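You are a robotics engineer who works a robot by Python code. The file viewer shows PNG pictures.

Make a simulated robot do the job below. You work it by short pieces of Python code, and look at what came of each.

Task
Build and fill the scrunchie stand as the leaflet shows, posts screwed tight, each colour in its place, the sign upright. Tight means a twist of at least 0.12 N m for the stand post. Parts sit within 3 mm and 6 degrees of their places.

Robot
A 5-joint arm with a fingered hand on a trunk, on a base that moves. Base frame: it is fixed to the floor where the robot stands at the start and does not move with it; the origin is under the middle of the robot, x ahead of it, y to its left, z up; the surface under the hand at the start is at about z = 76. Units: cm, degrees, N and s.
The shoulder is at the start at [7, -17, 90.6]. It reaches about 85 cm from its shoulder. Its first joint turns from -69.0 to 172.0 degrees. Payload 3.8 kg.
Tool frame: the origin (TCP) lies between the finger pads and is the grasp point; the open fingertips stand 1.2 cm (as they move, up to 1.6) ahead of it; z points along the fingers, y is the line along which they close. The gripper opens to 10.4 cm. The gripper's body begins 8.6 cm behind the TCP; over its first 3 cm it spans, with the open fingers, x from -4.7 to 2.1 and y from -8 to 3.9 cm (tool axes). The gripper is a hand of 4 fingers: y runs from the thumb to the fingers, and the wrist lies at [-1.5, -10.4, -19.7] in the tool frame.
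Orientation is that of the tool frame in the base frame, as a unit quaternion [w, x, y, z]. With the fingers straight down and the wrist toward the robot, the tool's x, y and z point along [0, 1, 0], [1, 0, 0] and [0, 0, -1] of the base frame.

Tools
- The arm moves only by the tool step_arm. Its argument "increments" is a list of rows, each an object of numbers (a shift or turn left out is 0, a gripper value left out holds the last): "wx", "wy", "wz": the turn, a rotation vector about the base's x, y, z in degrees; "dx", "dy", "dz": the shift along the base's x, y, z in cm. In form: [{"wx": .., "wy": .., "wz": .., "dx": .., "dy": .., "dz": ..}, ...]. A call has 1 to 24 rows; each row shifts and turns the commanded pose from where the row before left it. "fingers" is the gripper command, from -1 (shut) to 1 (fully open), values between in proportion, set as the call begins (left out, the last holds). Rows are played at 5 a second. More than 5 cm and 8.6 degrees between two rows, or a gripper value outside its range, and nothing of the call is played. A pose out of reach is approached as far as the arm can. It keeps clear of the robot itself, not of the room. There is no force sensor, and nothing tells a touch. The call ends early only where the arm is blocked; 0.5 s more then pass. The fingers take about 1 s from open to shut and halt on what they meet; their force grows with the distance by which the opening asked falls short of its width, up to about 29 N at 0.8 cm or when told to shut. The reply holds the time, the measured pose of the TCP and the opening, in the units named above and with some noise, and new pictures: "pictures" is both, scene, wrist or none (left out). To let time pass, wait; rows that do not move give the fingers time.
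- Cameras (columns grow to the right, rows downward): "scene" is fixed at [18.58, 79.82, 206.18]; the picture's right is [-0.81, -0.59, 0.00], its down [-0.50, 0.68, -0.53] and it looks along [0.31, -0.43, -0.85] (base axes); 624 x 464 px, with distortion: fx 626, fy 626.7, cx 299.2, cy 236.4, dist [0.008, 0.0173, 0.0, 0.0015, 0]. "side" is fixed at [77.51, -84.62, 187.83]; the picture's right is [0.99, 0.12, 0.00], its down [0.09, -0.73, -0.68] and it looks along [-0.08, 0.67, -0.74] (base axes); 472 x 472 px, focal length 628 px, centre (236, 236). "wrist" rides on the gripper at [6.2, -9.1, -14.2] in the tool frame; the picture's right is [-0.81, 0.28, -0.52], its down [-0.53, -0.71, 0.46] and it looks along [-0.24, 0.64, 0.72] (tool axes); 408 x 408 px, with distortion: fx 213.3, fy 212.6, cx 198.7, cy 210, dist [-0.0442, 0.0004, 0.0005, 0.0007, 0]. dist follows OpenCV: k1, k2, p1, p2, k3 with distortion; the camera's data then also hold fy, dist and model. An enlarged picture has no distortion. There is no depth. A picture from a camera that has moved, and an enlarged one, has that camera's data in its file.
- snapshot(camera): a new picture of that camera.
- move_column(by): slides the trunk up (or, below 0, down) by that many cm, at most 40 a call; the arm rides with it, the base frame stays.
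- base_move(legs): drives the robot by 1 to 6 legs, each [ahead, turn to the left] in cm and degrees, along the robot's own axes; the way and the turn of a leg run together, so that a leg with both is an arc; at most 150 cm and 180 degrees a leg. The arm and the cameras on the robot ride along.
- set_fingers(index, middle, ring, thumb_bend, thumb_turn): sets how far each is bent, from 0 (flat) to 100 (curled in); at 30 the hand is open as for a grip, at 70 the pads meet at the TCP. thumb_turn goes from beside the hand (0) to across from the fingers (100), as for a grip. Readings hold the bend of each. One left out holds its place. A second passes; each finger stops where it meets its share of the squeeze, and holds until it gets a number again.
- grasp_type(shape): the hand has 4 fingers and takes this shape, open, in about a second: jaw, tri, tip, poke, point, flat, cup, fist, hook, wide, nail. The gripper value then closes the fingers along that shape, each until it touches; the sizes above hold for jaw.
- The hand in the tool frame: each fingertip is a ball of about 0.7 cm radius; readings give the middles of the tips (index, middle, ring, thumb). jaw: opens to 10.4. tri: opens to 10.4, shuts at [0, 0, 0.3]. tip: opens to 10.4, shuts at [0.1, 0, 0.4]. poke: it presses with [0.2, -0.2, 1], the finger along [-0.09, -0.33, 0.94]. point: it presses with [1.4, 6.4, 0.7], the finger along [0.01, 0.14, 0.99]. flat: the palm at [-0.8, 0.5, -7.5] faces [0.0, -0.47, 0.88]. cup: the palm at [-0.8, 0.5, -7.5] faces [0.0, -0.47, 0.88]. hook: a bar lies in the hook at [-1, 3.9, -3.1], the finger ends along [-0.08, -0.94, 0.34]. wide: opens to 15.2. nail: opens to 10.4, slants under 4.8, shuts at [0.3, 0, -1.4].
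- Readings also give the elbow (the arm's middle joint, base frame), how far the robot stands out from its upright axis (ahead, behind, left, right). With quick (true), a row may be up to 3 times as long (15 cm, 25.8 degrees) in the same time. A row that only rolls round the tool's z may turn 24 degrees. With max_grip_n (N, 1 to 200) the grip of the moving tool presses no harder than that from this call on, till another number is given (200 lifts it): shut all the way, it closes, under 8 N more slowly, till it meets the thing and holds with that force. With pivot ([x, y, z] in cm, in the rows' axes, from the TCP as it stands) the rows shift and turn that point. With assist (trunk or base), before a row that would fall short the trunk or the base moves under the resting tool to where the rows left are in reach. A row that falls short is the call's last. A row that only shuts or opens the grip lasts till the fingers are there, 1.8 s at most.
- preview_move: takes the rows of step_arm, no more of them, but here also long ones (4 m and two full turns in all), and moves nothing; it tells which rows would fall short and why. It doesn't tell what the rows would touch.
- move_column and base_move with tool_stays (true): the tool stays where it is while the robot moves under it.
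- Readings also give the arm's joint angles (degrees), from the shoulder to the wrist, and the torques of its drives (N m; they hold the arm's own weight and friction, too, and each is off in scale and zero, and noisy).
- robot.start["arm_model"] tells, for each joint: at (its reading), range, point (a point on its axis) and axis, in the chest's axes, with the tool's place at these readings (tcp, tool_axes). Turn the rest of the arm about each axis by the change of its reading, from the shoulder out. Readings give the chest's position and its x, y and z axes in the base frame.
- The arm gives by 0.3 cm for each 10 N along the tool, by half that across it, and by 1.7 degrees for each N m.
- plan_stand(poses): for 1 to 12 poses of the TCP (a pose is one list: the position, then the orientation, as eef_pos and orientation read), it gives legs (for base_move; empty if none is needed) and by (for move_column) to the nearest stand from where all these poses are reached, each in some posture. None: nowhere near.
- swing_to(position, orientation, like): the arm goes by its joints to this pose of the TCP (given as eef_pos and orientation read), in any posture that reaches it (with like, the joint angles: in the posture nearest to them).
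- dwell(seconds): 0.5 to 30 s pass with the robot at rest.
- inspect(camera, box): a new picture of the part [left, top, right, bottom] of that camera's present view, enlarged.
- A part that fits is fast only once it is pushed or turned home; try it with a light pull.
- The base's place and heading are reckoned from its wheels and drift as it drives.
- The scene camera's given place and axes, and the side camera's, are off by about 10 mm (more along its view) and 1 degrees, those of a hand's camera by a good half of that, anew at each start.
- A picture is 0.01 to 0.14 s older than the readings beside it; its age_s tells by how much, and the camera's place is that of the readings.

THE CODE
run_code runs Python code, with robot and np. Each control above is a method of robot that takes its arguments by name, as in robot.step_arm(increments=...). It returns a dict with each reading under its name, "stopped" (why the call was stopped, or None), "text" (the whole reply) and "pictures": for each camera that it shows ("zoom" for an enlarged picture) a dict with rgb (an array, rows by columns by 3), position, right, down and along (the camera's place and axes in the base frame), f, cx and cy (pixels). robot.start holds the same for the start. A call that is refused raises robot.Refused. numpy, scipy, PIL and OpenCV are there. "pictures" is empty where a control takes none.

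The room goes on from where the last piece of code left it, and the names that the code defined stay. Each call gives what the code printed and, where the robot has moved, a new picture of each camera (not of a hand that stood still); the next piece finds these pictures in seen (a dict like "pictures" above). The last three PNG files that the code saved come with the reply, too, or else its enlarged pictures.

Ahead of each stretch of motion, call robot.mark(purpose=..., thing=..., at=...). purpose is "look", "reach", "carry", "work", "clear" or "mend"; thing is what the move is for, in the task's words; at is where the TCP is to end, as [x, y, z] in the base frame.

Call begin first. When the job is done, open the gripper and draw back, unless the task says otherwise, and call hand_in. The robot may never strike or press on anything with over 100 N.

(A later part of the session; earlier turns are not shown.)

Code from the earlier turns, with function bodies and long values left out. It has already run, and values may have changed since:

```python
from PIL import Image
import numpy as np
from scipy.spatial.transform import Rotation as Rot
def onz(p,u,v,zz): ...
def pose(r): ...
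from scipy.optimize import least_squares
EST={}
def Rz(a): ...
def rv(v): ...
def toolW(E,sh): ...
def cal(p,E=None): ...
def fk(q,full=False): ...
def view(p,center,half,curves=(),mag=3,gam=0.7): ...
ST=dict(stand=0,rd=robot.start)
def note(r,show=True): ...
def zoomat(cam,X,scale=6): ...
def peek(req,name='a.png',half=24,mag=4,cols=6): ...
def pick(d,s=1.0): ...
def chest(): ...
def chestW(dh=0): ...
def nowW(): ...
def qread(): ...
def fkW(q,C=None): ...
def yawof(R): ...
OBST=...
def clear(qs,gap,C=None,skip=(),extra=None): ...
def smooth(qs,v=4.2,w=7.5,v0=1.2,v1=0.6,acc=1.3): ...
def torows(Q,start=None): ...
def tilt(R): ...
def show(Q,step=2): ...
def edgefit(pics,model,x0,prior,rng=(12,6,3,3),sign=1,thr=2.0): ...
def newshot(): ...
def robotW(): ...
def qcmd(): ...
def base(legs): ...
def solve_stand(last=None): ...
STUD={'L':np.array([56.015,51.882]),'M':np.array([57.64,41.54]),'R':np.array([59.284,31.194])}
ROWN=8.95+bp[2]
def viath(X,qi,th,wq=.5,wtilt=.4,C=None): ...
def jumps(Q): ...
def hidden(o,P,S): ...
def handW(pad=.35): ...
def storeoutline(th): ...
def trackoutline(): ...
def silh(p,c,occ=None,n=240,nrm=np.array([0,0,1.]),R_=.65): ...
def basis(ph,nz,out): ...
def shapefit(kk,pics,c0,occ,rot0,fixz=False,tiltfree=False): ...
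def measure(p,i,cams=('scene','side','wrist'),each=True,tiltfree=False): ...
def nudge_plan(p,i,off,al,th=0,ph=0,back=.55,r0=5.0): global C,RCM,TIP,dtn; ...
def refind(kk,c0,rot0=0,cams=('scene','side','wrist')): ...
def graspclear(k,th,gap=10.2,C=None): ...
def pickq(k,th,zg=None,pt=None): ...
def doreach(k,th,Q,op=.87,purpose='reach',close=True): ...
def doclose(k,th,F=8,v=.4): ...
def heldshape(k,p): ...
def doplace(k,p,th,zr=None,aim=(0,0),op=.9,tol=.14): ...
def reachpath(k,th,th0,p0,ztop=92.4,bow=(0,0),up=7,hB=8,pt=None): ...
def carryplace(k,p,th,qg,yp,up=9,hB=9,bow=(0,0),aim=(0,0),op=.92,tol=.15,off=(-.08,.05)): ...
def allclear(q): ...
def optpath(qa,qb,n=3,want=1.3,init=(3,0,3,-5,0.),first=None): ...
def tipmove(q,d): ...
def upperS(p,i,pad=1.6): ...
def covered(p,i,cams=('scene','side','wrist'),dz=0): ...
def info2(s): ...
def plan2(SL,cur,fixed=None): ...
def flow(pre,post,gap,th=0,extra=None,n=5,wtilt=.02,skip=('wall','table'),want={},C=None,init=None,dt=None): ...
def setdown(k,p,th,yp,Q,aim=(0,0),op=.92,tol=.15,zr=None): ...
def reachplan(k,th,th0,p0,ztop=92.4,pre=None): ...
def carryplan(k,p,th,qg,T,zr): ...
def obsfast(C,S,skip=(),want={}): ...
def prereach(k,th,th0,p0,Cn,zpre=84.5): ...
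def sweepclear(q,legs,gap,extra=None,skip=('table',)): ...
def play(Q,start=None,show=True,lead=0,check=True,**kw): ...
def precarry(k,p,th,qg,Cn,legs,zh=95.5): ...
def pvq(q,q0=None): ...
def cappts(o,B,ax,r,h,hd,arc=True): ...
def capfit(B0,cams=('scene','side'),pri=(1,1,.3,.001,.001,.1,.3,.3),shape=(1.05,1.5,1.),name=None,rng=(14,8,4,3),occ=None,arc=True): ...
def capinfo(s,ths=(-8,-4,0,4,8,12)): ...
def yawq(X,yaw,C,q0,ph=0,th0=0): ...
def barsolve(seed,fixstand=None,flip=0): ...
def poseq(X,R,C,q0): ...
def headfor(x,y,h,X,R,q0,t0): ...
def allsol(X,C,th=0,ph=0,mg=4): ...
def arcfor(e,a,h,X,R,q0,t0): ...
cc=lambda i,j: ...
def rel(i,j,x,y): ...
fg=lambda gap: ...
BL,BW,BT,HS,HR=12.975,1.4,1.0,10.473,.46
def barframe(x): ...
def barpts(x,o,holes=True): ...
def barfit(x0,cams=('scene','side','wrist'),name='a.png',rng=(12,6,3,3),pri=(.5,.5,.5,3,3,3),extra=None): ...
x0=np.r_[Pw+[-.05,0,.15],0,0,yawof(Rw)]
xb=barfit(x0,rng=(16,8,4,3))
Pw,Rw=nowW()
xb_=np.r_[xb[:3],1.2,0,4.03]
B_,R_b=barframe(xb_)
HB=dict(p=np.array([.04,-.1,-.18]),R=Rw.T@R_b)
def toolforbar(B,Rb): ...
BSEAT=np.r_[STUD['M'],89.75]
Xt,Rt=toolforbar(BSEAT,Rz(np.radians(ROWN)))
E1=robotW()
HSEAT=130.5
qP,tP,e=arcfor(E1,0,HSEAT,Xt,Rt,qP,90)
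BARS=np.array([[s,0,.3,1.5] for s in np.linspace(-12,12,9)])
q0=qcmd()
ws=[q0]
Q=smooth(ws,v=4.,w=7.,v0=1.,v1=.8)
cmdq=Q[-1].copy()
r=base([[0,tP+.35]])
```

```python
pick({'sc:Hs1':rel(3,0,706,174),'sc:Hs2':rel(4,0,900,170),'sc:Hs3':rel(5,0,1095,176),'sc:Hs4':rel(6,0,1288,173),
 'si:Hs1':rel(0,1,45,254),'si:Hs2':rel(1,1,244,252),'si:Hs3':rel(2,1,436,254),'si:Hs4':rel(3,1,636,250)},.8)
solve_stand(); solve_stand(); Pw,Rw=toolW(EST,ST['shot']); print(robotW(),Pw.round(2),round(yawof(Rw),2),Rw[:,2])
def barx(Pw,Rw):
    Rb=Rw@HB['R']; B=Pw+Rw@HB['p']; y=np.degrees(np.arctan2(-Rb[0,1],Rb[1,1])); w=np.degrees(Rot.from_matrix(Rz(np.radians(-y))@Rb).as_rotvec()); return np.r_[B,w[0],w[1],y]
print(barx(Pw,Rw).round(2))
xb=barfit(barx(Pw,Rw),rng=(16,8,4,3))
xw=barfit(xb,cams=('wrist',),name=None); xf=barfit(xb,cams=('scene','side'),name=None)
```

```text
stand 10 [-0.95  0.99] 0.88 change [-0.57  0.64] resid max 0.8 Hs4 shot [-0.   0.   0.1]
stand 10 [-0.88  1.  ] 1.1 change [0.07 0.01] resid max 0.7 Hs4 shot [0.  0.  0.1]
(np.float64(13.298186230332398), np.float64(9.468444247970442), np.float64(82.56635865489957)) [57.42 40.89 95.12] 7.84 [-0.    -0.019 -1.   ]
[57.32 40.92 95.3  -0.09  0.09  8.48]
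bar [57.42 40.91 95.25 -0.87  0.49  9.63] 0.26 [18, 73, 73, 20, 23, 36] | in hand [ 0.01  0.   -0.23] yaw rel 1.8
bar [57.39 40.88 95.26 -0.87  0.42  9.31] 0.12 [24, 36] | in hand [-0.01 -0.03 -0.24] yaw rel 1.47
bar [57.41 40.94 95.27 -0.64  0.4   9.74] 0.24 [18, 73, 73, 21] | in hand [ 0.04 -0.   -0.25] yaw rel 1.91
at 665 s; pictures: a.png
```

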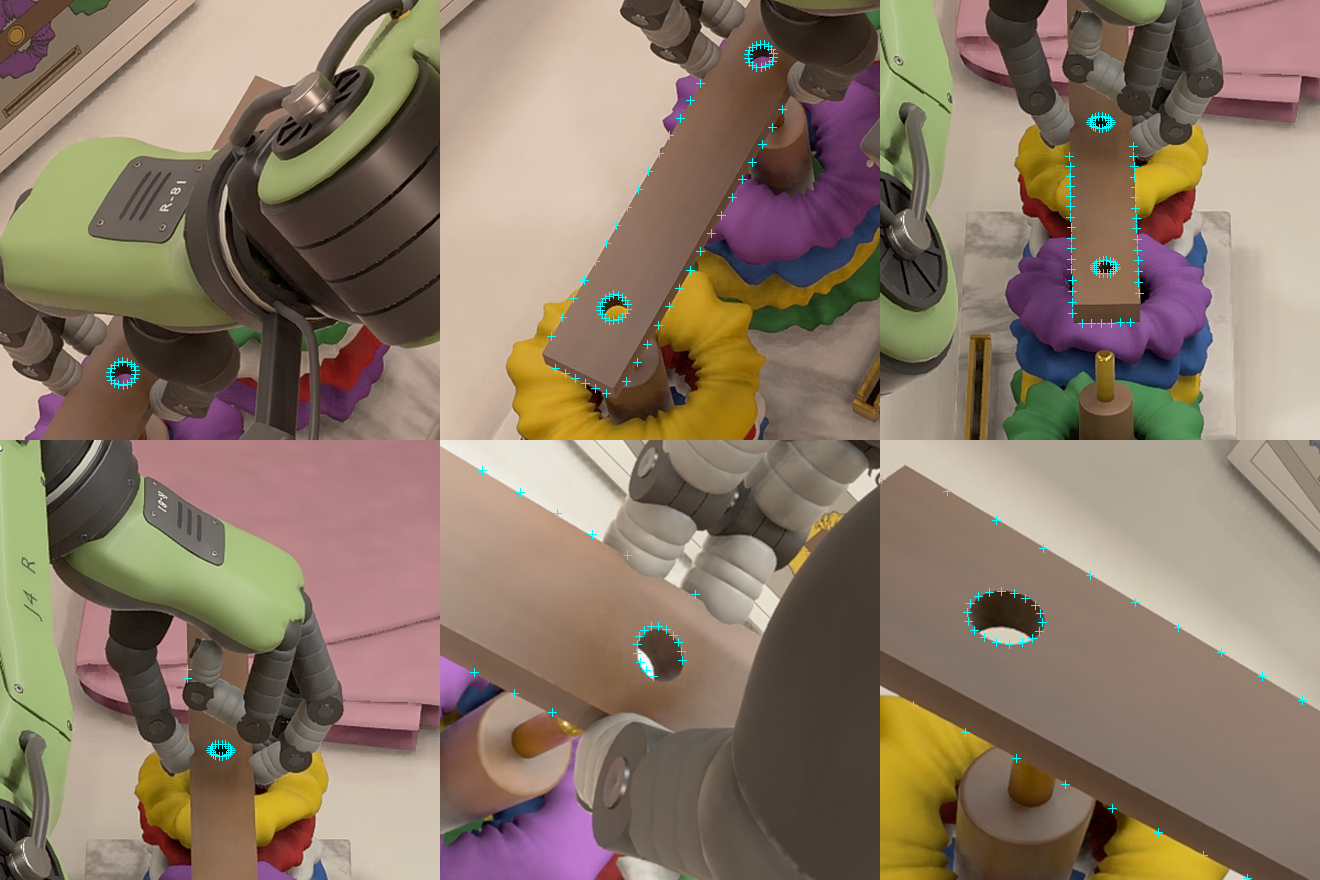

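```python
def circ(c,r,n=40): a=np.linspace(0,2*np.pi,n); return np.array(c)+r*np.c_[np.cos(a),np.sin(a),0*a]
ims=[]
for c,k in(('side','R'),('scene','L'),('scene','M'),('wrist','L'),('wrist','M'),('wrist','R')):
    X=np.r_[STUD[k],89.5]; p=cal(zoomat(c,X,6 if c!='wrist' else 4))
    ims.append(view(p,X,(75,75),[circ([*STUD[k],88.75],1.19),circ([*STUD[k],88.75],.39),circ([*STUD[k],90.95],.39)],2.9))
Image.fromarray(np.vstack([np.hstack(ims[:3]),np.hstack(ims[3:])])).save('a.png')
```

```text
at 665 s; pictures: a.png
```

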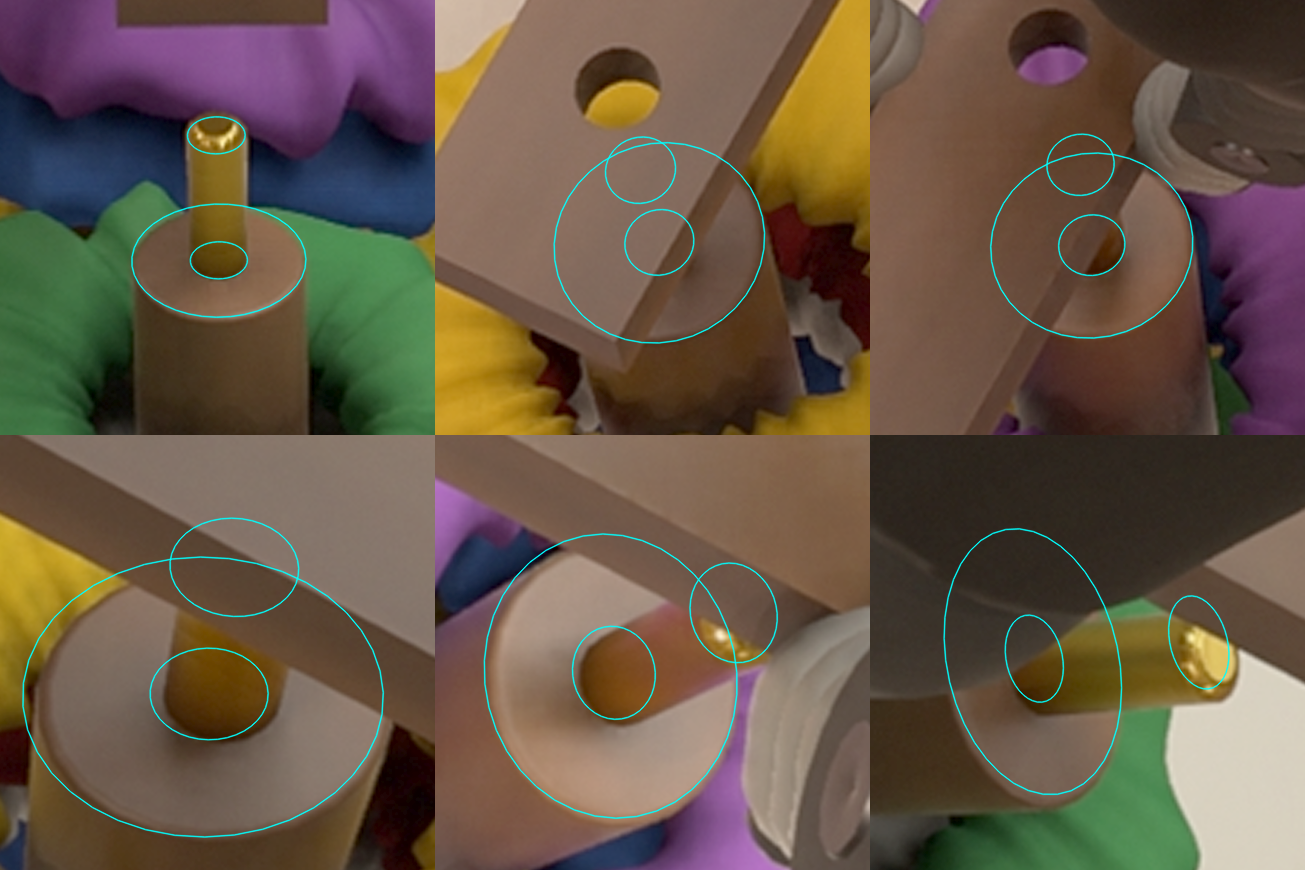

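```python
def barcorr(xb,target=None,gain=1.,dz=None):
    """joint values that put the bar level over the pins; the height is left free (or, with dz, the roll of the bar)"""
    B,Rb=barframe(xb); q0=qcmd(); Pc,Rc_=fkW(q0); p=Rc_.T@(B-Pc); Rr=Rc_.T@Rb; tg=np.r_[STUD['M'],ROWN] if target is None else target; Rg=Rz(np.radians(tg[2]))
    def f(q):
        P,R=fkW(q); Bn=P+R@p; w=np.degrees(Rot.from_matrix(Rg.T@R@Rr).as_rotvec())
        return np.r_[(Bn[:2]-tg[:2])*10,w[0],w[2]*2,w[1] if dz is None else (Bn[2]-B[2]-dz)*10]
    s=least_squares(f,q0); P,R=fkW(s.x); w=np.degrees(Rot.from_matrix(Rg.T@R@Rr).as_rotvec())
    print('q',s.x.round(2),'dq',(s.x-q0).round(2),'bar ->',(P+R@p).round(2),'tilts',w.round(2),'res',np.abs(s.fun).max().round(3)); return q0,s.x
xb_=np.array([57.41,40.93,95.27,-.75,.45,9.7])
print(qcmd().round(2),cmdq.round(2),qread(), pose(ST['rd'])[0]-ST['cmd'][0])
for dz in(None,0,-1,-2): barcorr(xb_,dz=dz)
```

```text
[  -8.06   36.86  121.22 -106.44   81.93] [  -8.6    37.21  121.91 -106.82   82.6 ] [  -8.1   37.1  121.6 -106.8   82.1] [0. 0. 0.]
q [  -9.32   37.53  121.39 -105.91   84.59] dq [-1.26  0.67  0.17  0.52  2.66] bar -> [57.69 40.43 95.02] tilts [-0.  0. -0.] res 0.0
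q [  -9.22   37.69  121.76 -106.34   84.57] dq [-1.16  0.83  0.54  0.1   2.64] bar -> [57.69 40.43 95.27] tilts [ 0.   -0.17  0.  ] res 0.0
q [  -9.58   37.06  120.28 -104.65   84.6 ] dq [-1.52  0.2  -0.94  1.79  2.67] bar -> [57.69 40.43 94.27] tilts [0.  0.5 0. ] res 0.0
q [  -9.88   36.43  118.75 -102.96   84.59] dq [-1.82 -0.43 -2.47  3.48  2.66] bar -> [57.69 40.43 93.27] tilts [0.   1.16 0.  ] res 0.0
at 665 s; pictures: none, as the robot has not moved
```

```python
robot.mark(purpose='carry',thing='bar',at=[58.4,39.6,94.1])
q0,q1=barcorr(xb_,dz=-1.)
Q=np.array([q0+(q1-q0)*s for s in(.3,.7,.95,1.)])
r=play(Q,start=(lambda c,Rc,P,R:(c+Rc@P,Rc@R))(*chest(),*fk(q0)))
newshot(); print(r['fingertips'])
x0=np.r_[STUD['M'],94.27,0,.5,ROWN]
xb=barfit(x0,rng=(12,6,3,3)); xw=barfit(xb,cams=('wrist',),name=None); xf=barfit(xb,cams=('scene','side'),name=None)
def holeerr(x):
    B,R=barframe(x); 
    for k,s in zip('LMR',(HS,0,-HS)):
        d=(B+R@[0,s,-1.])-np.r_[STUD[k],91.1]; print(k,(Rz(np.radians(ROWN)).T@d).round(2),end=' ')
    print()
holeerr(xb); holeerr(xf)
```

```text
q [  -9.58   37.06  120.28 -104.65   84.6 ] dq [-1.52  0.2  -0.94  1.79  2.67] bar -> [57.69 40.43 94.27] tilts [0.  0.5 0. ] res 0.0
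t 665.6 gap 2.52 q [  -9.5   37.3  120.5 -105.2   84.5] tq [4.92 7.76 4.67 0.03 0.01] err [ 0.11 -0.08  0.11] [-0.38 -0.21 -0.22] world [57.81 40.31 94.13] yaw 6.0
[[0.77, 1.88, 0.38], [-0.91, 1.96, 0.38], [-2.51, -0.5, -6.61], [0.06, -1.8, 0.25]]
bar [57.75 40.46 94.24 -0.07  1.7   7.06] 0.38 [19, 46, 45, 19, 16, 6] | in hand [ 0.15 -0.04 -0.12] yaw rel 1.02
bar [57.72 40.41 94.32  3.54  0.17  7.79] 0.21 [24, 16] | in hand [ 0.11 -0.08 -0.19] yaw rel 1.75
bar [57.76 40.46 94.23 -2.49  0.65  3.9 ] 0.23 [19, 74, 72, 18] | in hand [ 0.15 -0.04 -0.1 ] yaw rel -2.14
L [0.22 0.02 2.13] M [0.04 0.02 2.14] R [-0.16  0.02  2.16] 
L [ 0.82 -0.06  1.67] M [ 0.06 -0.03  2.13] R [-0.72  0.01  2.58]
at 666 s; pictures: scene, wrist, side, a.png
```

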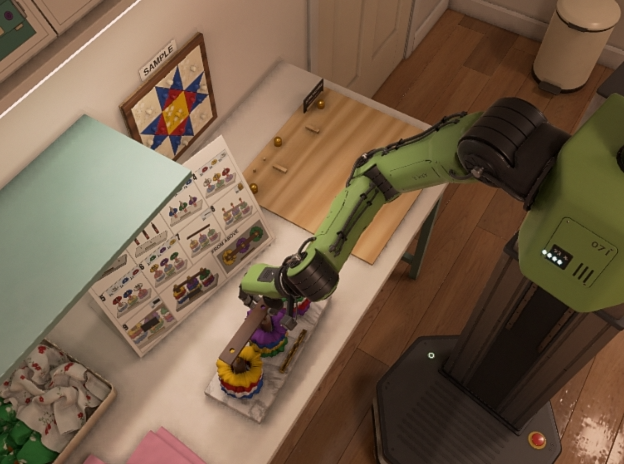

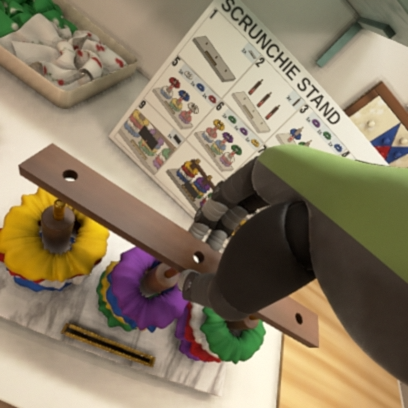

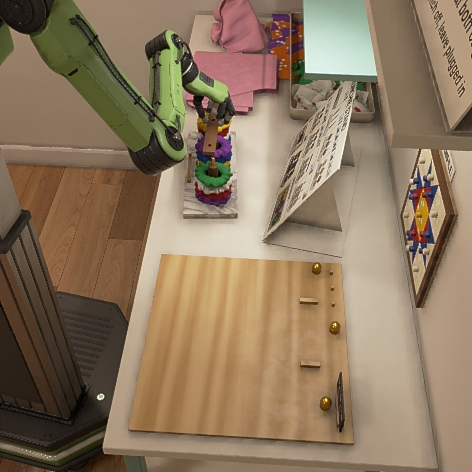

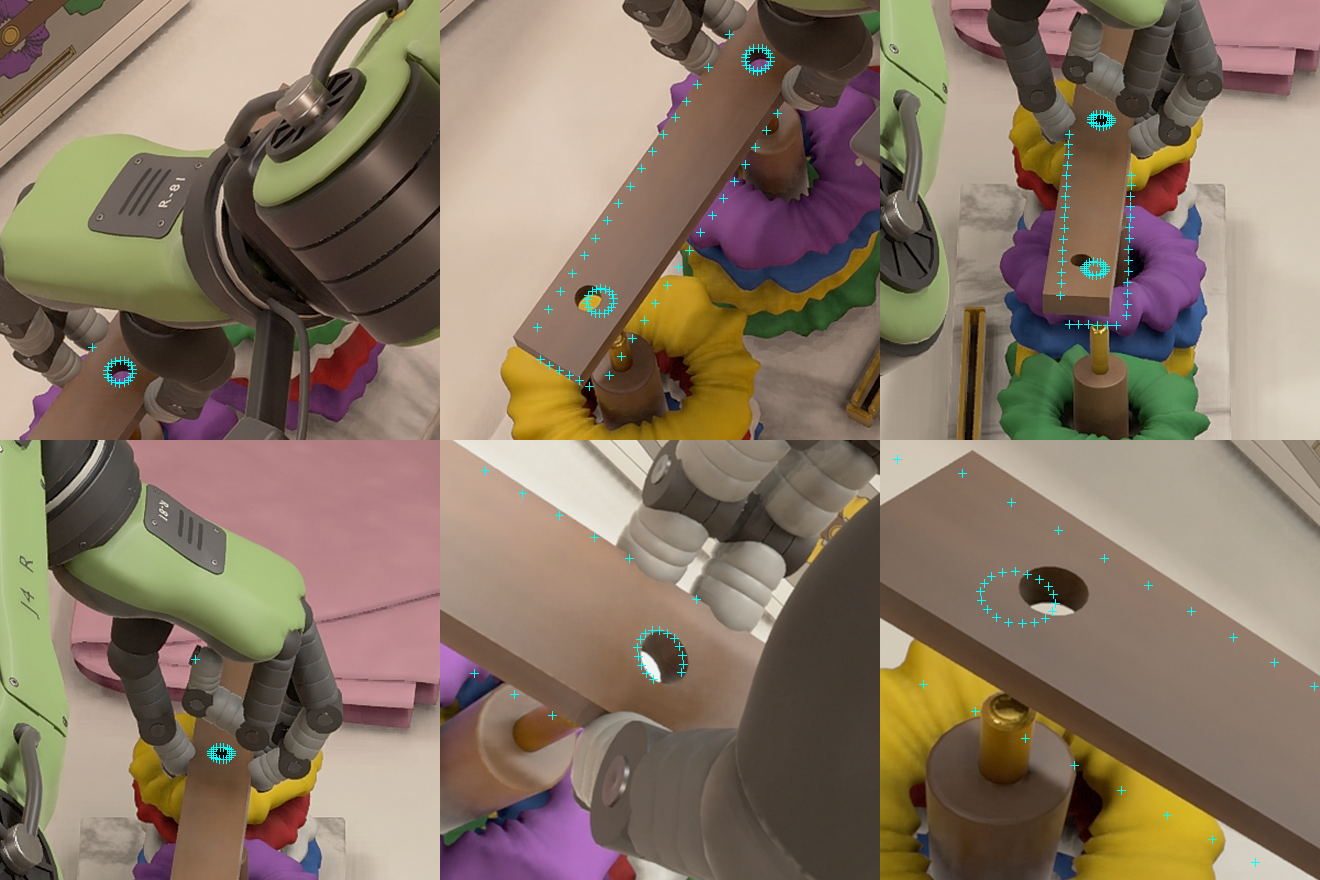

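```python
xb=barfit(xf,rng=(14,8,4,3)); xw=barfit(xb,cams=('wrist',),name=None); xf=barfit(xb,cams=('scene','side'),name=None); holeerr(xb); holeerr(xf)
print(ST['rd']['text'])
```

```text
bar [57.76 40.44 94.24 -2.48  0.34  3.9 ] 0.26 [19, 74, 73, 19, 24, 20] | in hand [ 0.14 -0.04 -0.11] yaw rel -2.15
bar [57.77 40.38 94.25 -2.7   0.36  3.26] 0.13 [24, 39] | in hand [ 0.08 -0.03 -0.12] yaw rel -2.78
bar [57.76 40.45 94.23 -2.51  0.6   3.89] 0.24 [19, 74, 73, 19] | in hand [ 0.15 -0.04 -0.1 ] yaw rel -2.16
L [ 0.82 -0.08  1.69] M [ 0.06 -0.04  2.14] R [-0.71 -0.    2.6 ] 
L [ 0.82 -0.07  1.67] M [ 0.06 -0.03  2.13] R [-0.72  0.01  2.59] 
t: 665.6
eef_pos: [59.07, 39.33, 94.13]
orientation: [0.003, 0.676, 0.737, -0.005]
finger_gap: 2.52
shape: tri
bend: [61.0, 62.0, 100.0, 60.0, 100.0]
fingertips: [[0.77, 1.88, 0.38], [-0.91, 1.96, 0.38], [-2.51, -0.5, -6.61], [0.06, -1.8, 0.25]]
joint angles: [-9.5, 37.3, 0.0, 120.5, 0.0, -105.2, 84.5]
joint torques: [4.92, 7.76, 0.07, 4.67, -0.08, 0.03, 0.01]
elbow: [51.72, 9.23, 108.58]
joints allow a turn about the tool's z of: [0.0, 0.0]
trunk travel left (down, up): [-81.2, 12.8]
robot x, y, heading: [13.84, 9.36, 81.4]
stands out: [41.7, 27.2, 30.9, 46.2]
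chest position: [13.98, 9.35, 135.92]
chest axes: [[0.1495, 0.9888, -0.0001], [-0.9888, 0.1495, 0.0003], [0.0003, 0.0, 1.0]]
at 666 s; pictures: a.png
```

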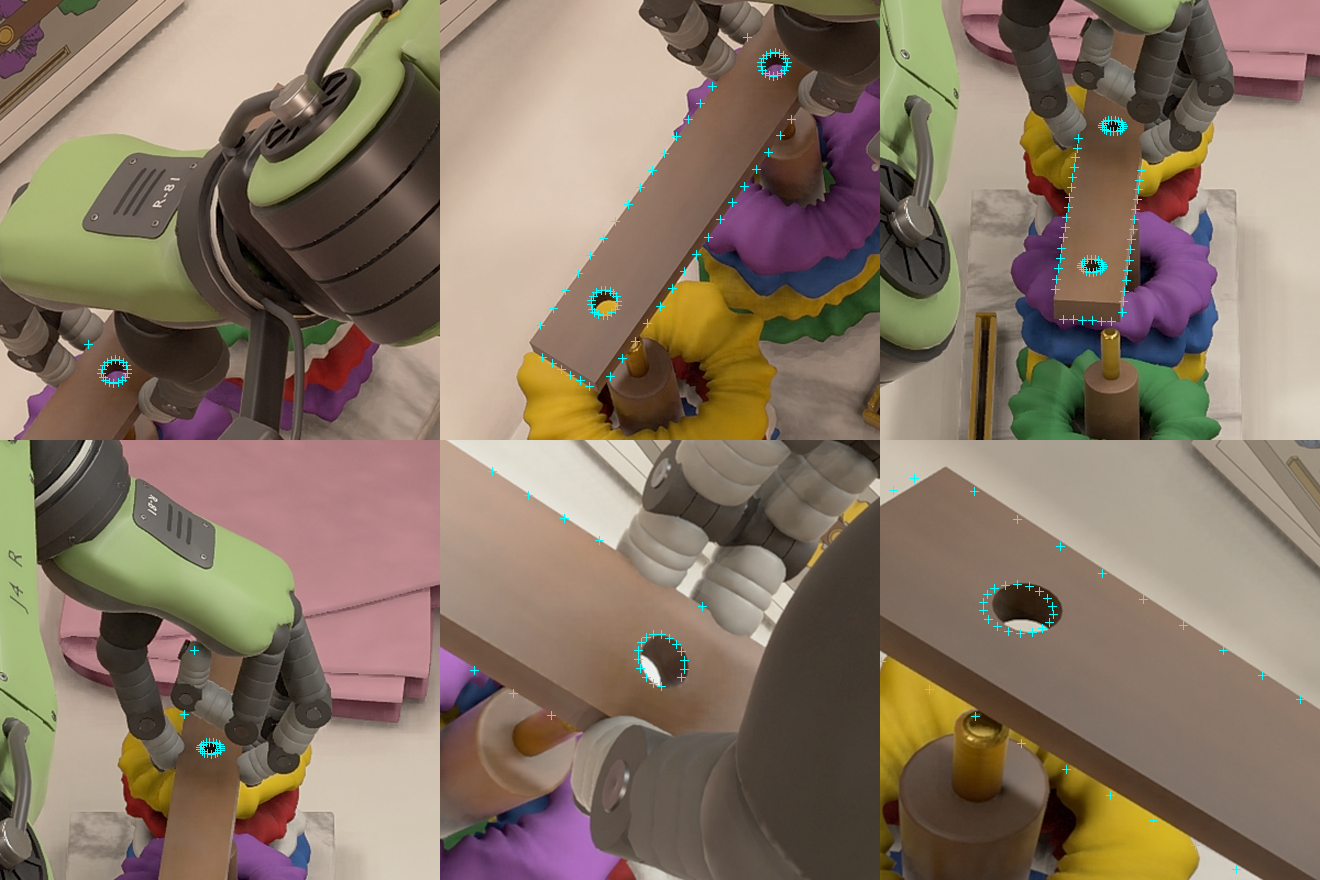

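```python
r=note(robot.dwell(seconds=1.0),False); newshot(); print(r['t'],r['finger_gap'],r['bend'],r['fingertips'])
xf=barfit(xf,cams=('scene','side'),name=None,rng=(20,10,5,3,3)); xf=barfit(xf,cams=('scene','side'),name='a.png'); holeerr(xf)
```

```text
666.6 2.51 [61.0, 62.0, 100.0, 60.0, 100.0] [[0.77, 1.88, 0.38], [-0.91, 1.96, 0.38], [-2.51, -0.5, -6.61], [0.03, -1.78, 0.12]]
bar [57.73 40.41 94.24 -2.24  0.58  5.95] 0.24 [19, 74, 73, 20] | in hand [ 0.09 -0.05 -0.09] yaw rel -0.09
bar [57.73 40.41 94.24 -2.24  0.55  5.97] 0.24 [19, 74, 73, 20] | in hand [ 0.08 -0.05 -0.09] yaw rel -0.07
L [ 0.41 -0.08  1.73] M [ 0.03 -0.07  2.14] R [-0.37 -0.05  2.55]
at 667 s; pictures: scene, wrist, side, a.png
```

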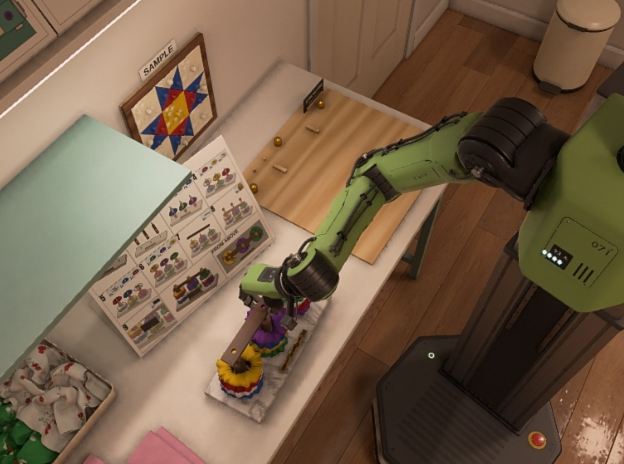

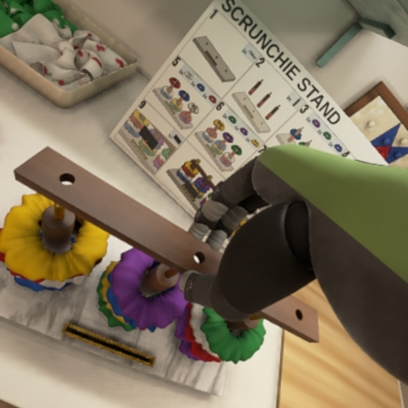

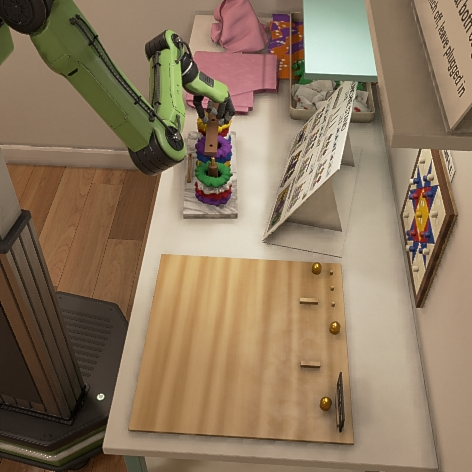

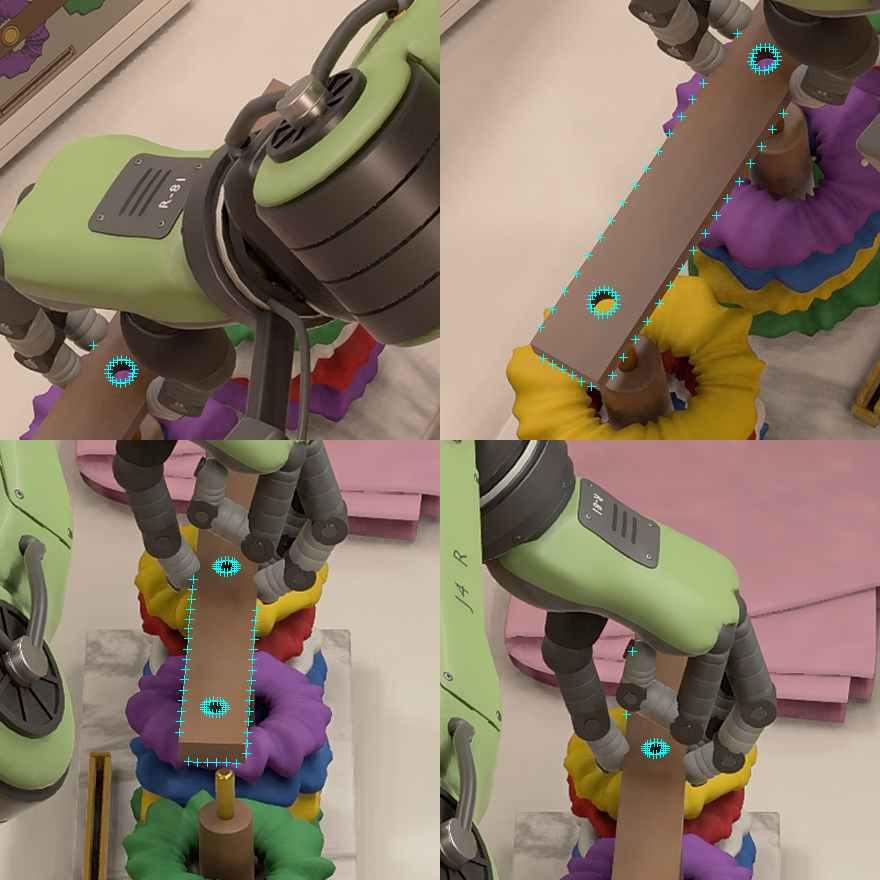

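```python
for i in range(4):
    r=note(robot.dwell(seconds=.5),False); newshot(); print(r['t'],r['finger_gap'],r['bend'],r['fingertips'])
    xf=barfit(xf,cams=('scene','side'),name=None,rng=(24,12,6,3,3),pri=(.5,.5,.5,6,3,9))
xf=barfit(xf,cams=('scene','side'),name='a.png'); holeerr(xf)
```

```text
667.1 2.51 [61.0, 62.0, 100.0, 60.0, 100.0] [[0.77, 1.88, 0.38], [-0.91, 1.96, 0.38], [-2.51, -0.5, -6.61], [0.03, -1.78, 0.12]]
bar [57.73 40.41 94.24 -2.25  0.67  5.97] 0.24 [19, 74, 73, 20] | in hand [ 0.08 -0.05 -0.09] yaw rel -0.07
667.6 2.51 [61.0, 62.0, 100.0, 60.0, 100.0] [[0.77, 1.88, 0.38], [-0.91, 1.96, 0.38], [-2.51, -0.5, -6.61], [0.03, -1.78, 0.12]]
bar [57.73 40.4  94.24 -2.24  0.52  5.97] 0.25 [19, 74, 73, 20] | in hand [ 0.09 -0.05 -0.09] yaw rel -0.07
668.1 2.51 [61.0, 62.0, 100.0, 60.0, 100.0] [[0.77, 1.88, 0.38], [-0.91, 1.96, 0.38], [-2.51, -0.5, -6.61], [0.03, -1.78, 0.12]]
bar [57.73 40.4  94.25 -2.22  0.46  5.98] 0.25 [19, 74, 73, 20] | in hand [ 0.09 -0.05 -0.1 ] yaw rel -0.06
668.6 2.51 [61.0, 62.0, 100.0, 60.0, 100.0] [[0.77, 1.88, 0.38], [-0.91, 1.96, 0.38], [-2.51, -0.5, -6.61], [0.03, -1.78, 0.12]]
bar [57.73 40.4  94.24 -2.23  0.49  5.98] 0.25 [19, 74, 73, 20] | in hand [ 0.09 -0.05 -0.09] yaw rel -0.06
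bar [57.73 40.4  94.24 -2.24  0.48  5.98] 0.24 [19, 74, 73, 20] | in hand [ 0.09 -0.05 -0.09] yaw rel -0.07
L [ 0.41 -0.08  1.73] M [ 0.03 -0.07  2.14] R [-0.37 -0.06  2.55]
at 669 s; pictures: scene, wrist, side, a.png
```

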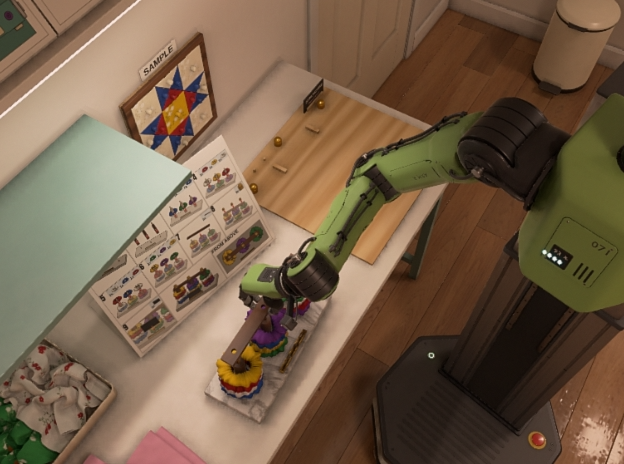

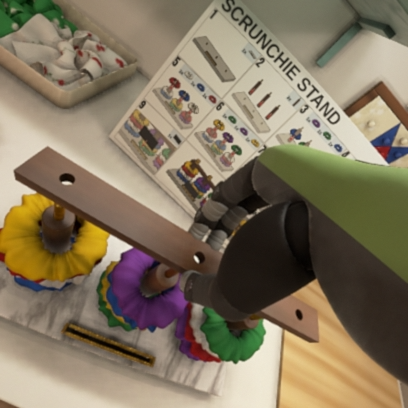

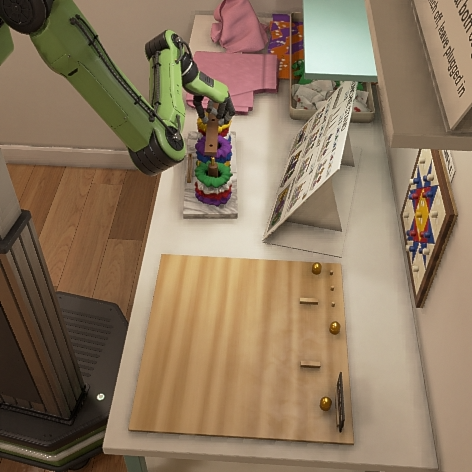

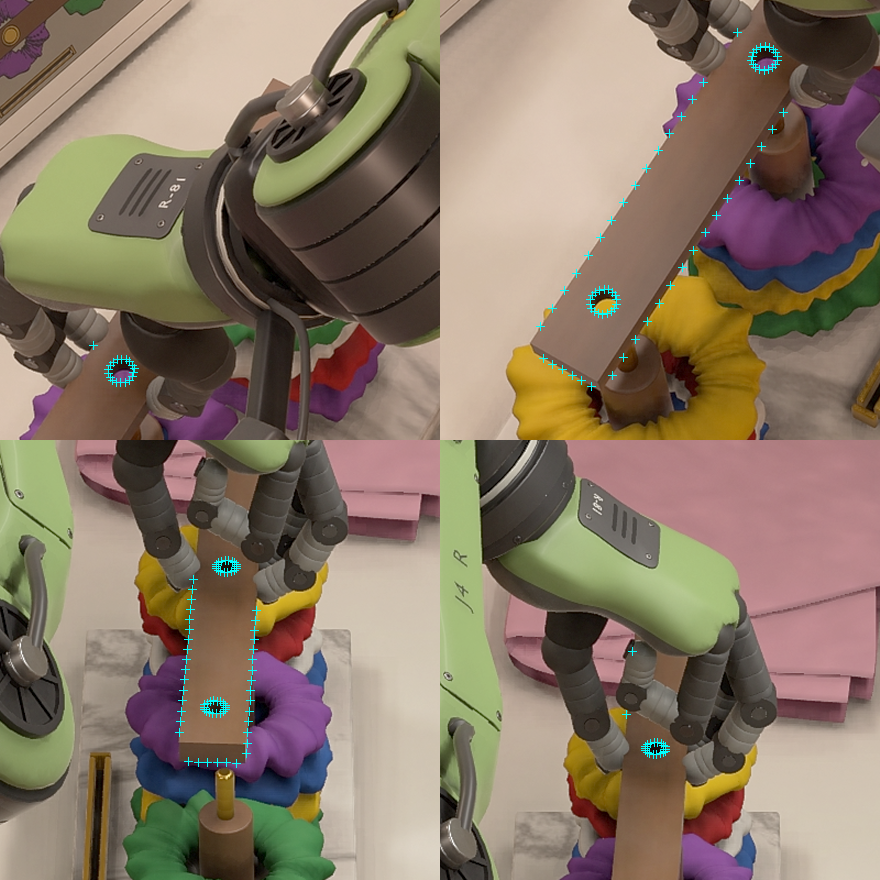

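```python
def relmove(q0,q1,ss=(.25,.65,.92,1.),**kw):
    Q=np.array([q0+(q1-q0)*s for s in ss]); c,Rc=chest(); P,R=fk(q0); r=play(Q,start=(c+Rc@P,Rc@R),**kw); newshot(); return r
_=barcorr(xf); q0,q1=barcorr(xf,dz=-1.4)
```

```text
q [-12.29  37.76 120.58 -99.67  85.99] dq [-2.78  0.77  0.32  4.97  1.48] bar -> [57.69 40.43 93.49] tilts [0. 0. 0.] res 0.0
q [-12.43  37.32 119.56 -98.57  85.93] dq [-2.93  0.33 -0.7   6.07  1.42] bar -> [57.69 40.43 92.84] tilts [-0.    0.45 -0.  ] res 0.0
at 669 s; pictures: none, as the robot has not moved
```

```python
robot.mark(purpose='carry',thing='bar',at=[59.0,39.3,92.7])
r=relmove(q0,q1); print(r['fingertips'],r['bend'])
xf=barfit(np.r_[STUD['M'],92.84,0,.45,ROWN],cams=('scene','side'),name=None,rng=(24,12,6,3,3),pri=(.5,.5,.5,6,3,9)); xf=barfit(xf,cams=('scene','side'),name='a.png'); holeerr(xf)
```

```text
t 669.9 gap 2.51 q [-12.3  37.6 119.9 -99.2  86. ] tq [4.12 7.85 4.26 0.05 0.06] err [ 0.08 -0.11  0.07] [-0.1  -0.26 -0.16] world [57.74 40.32 92.69] yaw 8.2
[[0.77, 1.88, 0.38], [-0.91, 1.96, 0.38], [-2.51, -0.5, -6.61], [0.03, -1.78, 0.12]] [61.0, 62.0, 100.0, 60.0, 100.0]
bar [57.65 40.5  92.85  0.15  1.04  8.04] 0.24 [19, 74, 73, 19] | in hand [ 0.2  -0.07 -0.15] yaw rel -0.2
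bar [57.65 40.5  92.85  0.16  1.12  8.04] 0.23 [19, 74, 72, 19] | in hand [ 0.2  -0.07 -0.15] yaw rel -0.2
L [-0.04  0.08  0.78] M [-0.05  0.08  0.75] R [-0.07  0.08  0.72]
at 670 s; pictures: scene, wrist, side, a.png
```

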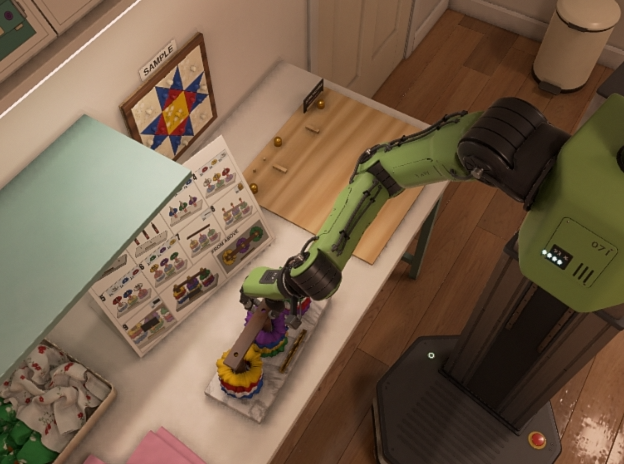

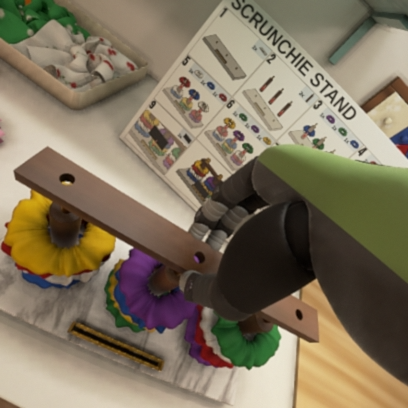

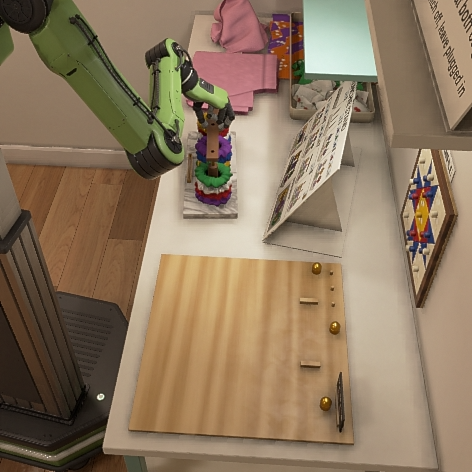

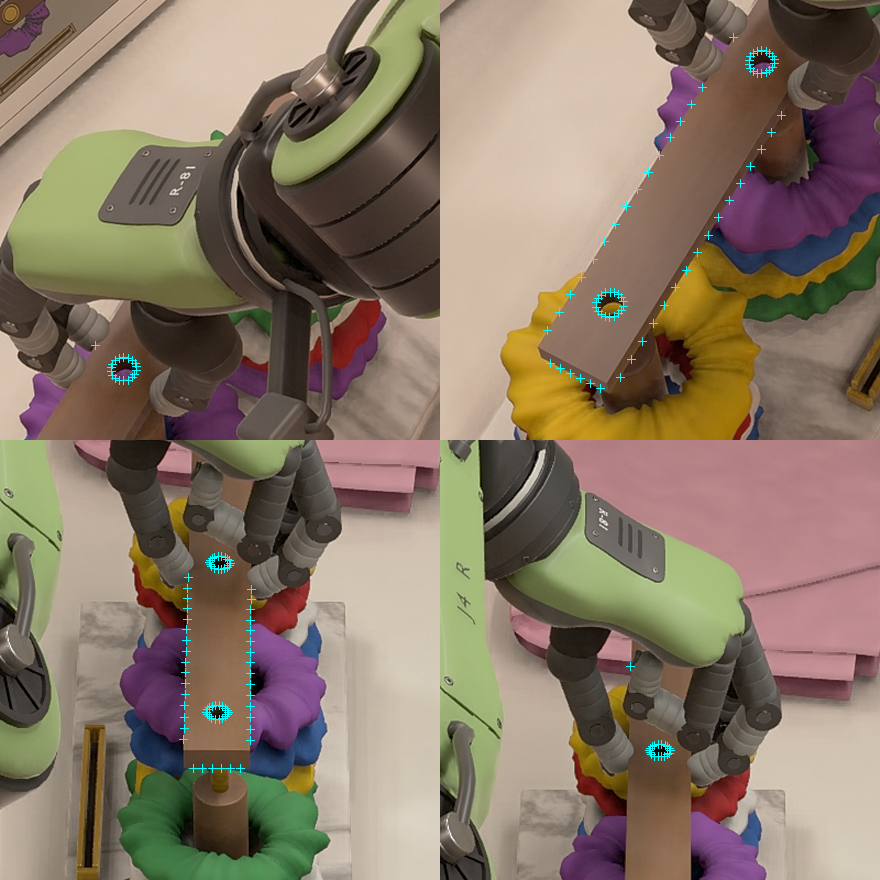

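```python
xf_=xf.copy(); xf_[4]=.8
q0,q1=barcorr(xf_,dz=-.45)
robot.mark(purpose='carry',thing='bar',at=[59.0,39.2,92.2])
r=relmove(q0,q1,ss=(.6,1.)); print(r['fingertips'],r['bend'])
xf=barfit(np.r_[STUD['M'],92.4,0,1,ROWN],cams=('scene','side'),name=None,rng=(24,12,6,3,3),pri=(.5,.5,.5,6,3,9)); xf=barfit(xf,cams=('scene','side'),name=None); holeerr(xf)
ims=[]
for c,k in(('side','R'),('scene','L'),('scene','M'),('wrist','L'),('wrist','M'),('wrist','R')):
    X=np.r_[STUD[k],91]; p=cal(zoomat(c,X,6 if c!='wrist' else 4))
    ims.append(view(p,X,(75,75),[circ([*STUD[k],88.75],1.19),circ([*STUD[k],xf[2]],.46)],2.9))
Image.fromarray(np.vstack([np.hstack(ims[:3]),np.hstack(ims[3:])])).save('a.png')
```

```text
q [-12.59  37.09 118.87 -97.87  85.8 ] dq [-0.15 -0.23 -0.7   0.71 -0.13] bar -> [57.69 40.43 92.4 ] tilts [ 0.    1.05 -0.  ] res 0.0
t 670.6 gap 2.47 q [-12.8  37.5 119.4 -98.3  86.3] tq [4.11 8.07 4.07 0.14 0.  ] err [ 0.06 -0.06  0.29] [ 0.15 -0.25 -0.21] world [57.76 40.3  92.46] yaw 8.2
[[0.77, 1.88, 0.38], [-0.93, 1.91, 0.44], [-2.51, -0.5, -6.61], [-0.1, -1.82, 0.18]] [61.0, 61.0, 100.0, 61.0, 100.0]
bar [57.73 40.3  92.43  1.68  0.5  10.8 ] 0.24 [18, 73, 72, 19] | in hand [ 0.   -0.03  0.03] yaw rel 2.56
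bar [57.73 40.3  92.43  1.69  0.83 10.81] 0.24 [18, 73, 73, 21] | in hand [ 0.   -0.03  0.03] yaw rel 2.57
L [-0.49 -0.12  0.64] M [ 0.01 -0.11  0.33] R [ 0.49 -0.09  0.03]
at 671 s; pictures: scene, wrist, side, a.png
```

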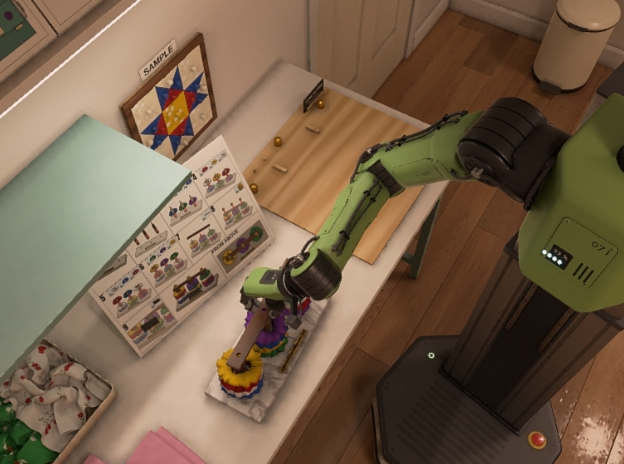

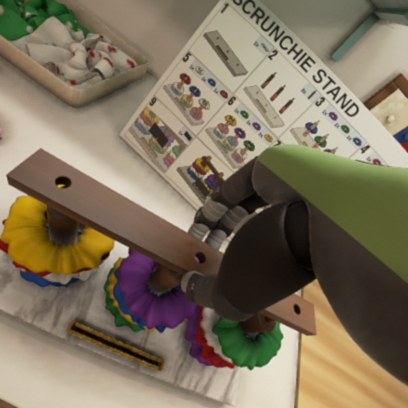

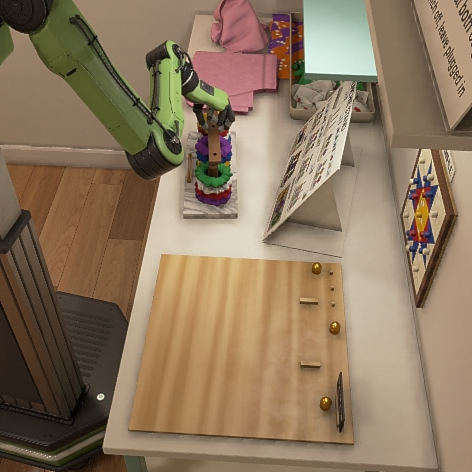

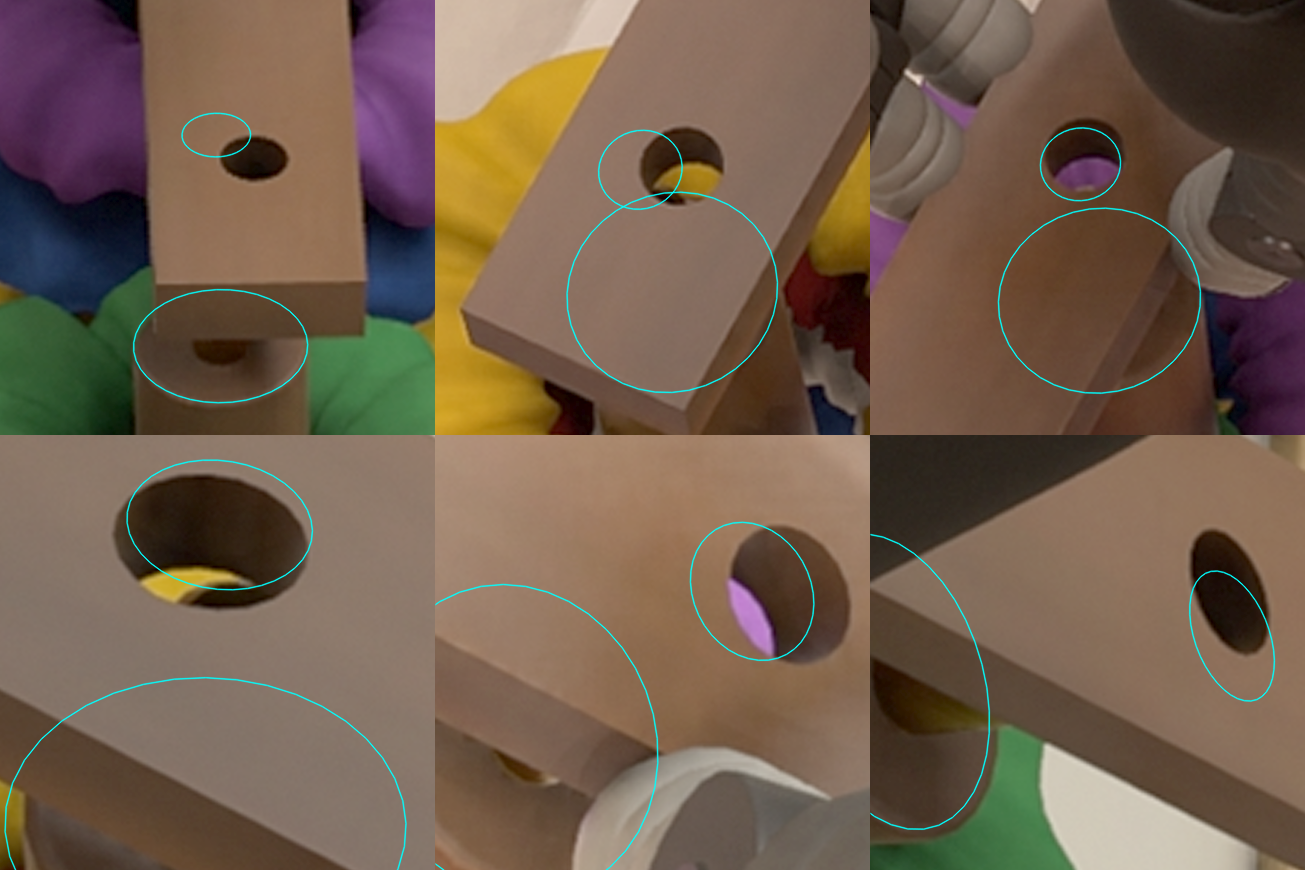

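```python
def meas(x):
    x=barfit(x,cams=('scene','side'),name=None,rng=(24,12,6,3,3),pri=(.5,.5,.5,6,3,9)); x=barfit(x,cams=('scene','side'),name=None); holeerr(x); return x
def herr(x):
    B,R=barframe(x); return np.array([(B+R@[0,s,-1.])-np.r_[STUD[k],91.1] for k,s in zip('LMR',(HS,0,-HS))])
def barcorr2(xb,tilt_,dz):
    B,Rb=barframe(xb); q0=qcmd(); Pc,Rc_=fkW(q0); p=Rc_.T@(B-Rb[:,2]-Pc); Rr=Rc_.T@Rb; Rg=Rz(np.radians(ROWN))
    def f(q):
        P,R=fkW(q); Bn=P+R@p; w=np.degrees(Rot.from_matrix(Rg.T@R@Rr).as_rotvec())
        return np.r_[(Bn[:2]-STUD['M'])*10,w[0]-tilt_,w[2]*2,(Bn[2]-(B-Rb[:,2])[2]-dz)*10]
    s=least_squares(f,q0); P,R=fkW(s.x); w=np.degrees(Rot.from_matrix(Rg.T@R@Rr).as_rotvec())
    print('dq',(s.x-q0).round(2),'bar bottom ->',(P+R@p).round(2),'tilts',w.round(2)); return q0,s.x
r=note(robot.dwell(seconds=.8),False); newshot(); print(r['t'],r['finger_gap'],r['fingertips'])
xf=meas(xf); xf[4]=.8
low=herr(xf)[1,2]
q0,q1=barcorr2(xf,1.2,.5-low)
```

```text
671.4 2.47 [[0.77, 1.88, 0.38], [-0.93, 1.91, 0.44], [-2.51, -0.5, -6.61], [-0.1, -1.82, 0.18]]
bar [57.71 40.35 92.43  1.49  1.2   9.67] 0.24 [18, 73, 72, 20] | in hand [ 0.04 -0.03  0.06] yaw rel 1.43
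bar [57.71 40.35 92.44  1.46  1.25  9.69] 0.24 [18, 72, 72, 21] | in hand [ 0.03 -0.03  0.05] yaw rel 1.45
L [-0.3  -0.07  0.6 ] M [-0.01 -0.06  0.34] R [ 0.26 -0.05  0.07] 
dq [ 1.02 -0.43 -0.28 -1.71  0.41] bar bottom -> [57.69 40.43 91.6 ] tilts [1.2  1.12 0.  ]
at 671 s; pictures: scene, wrist, side, 1429_zoom.png, 1430_zoom.png, 1431_zoom.png
```

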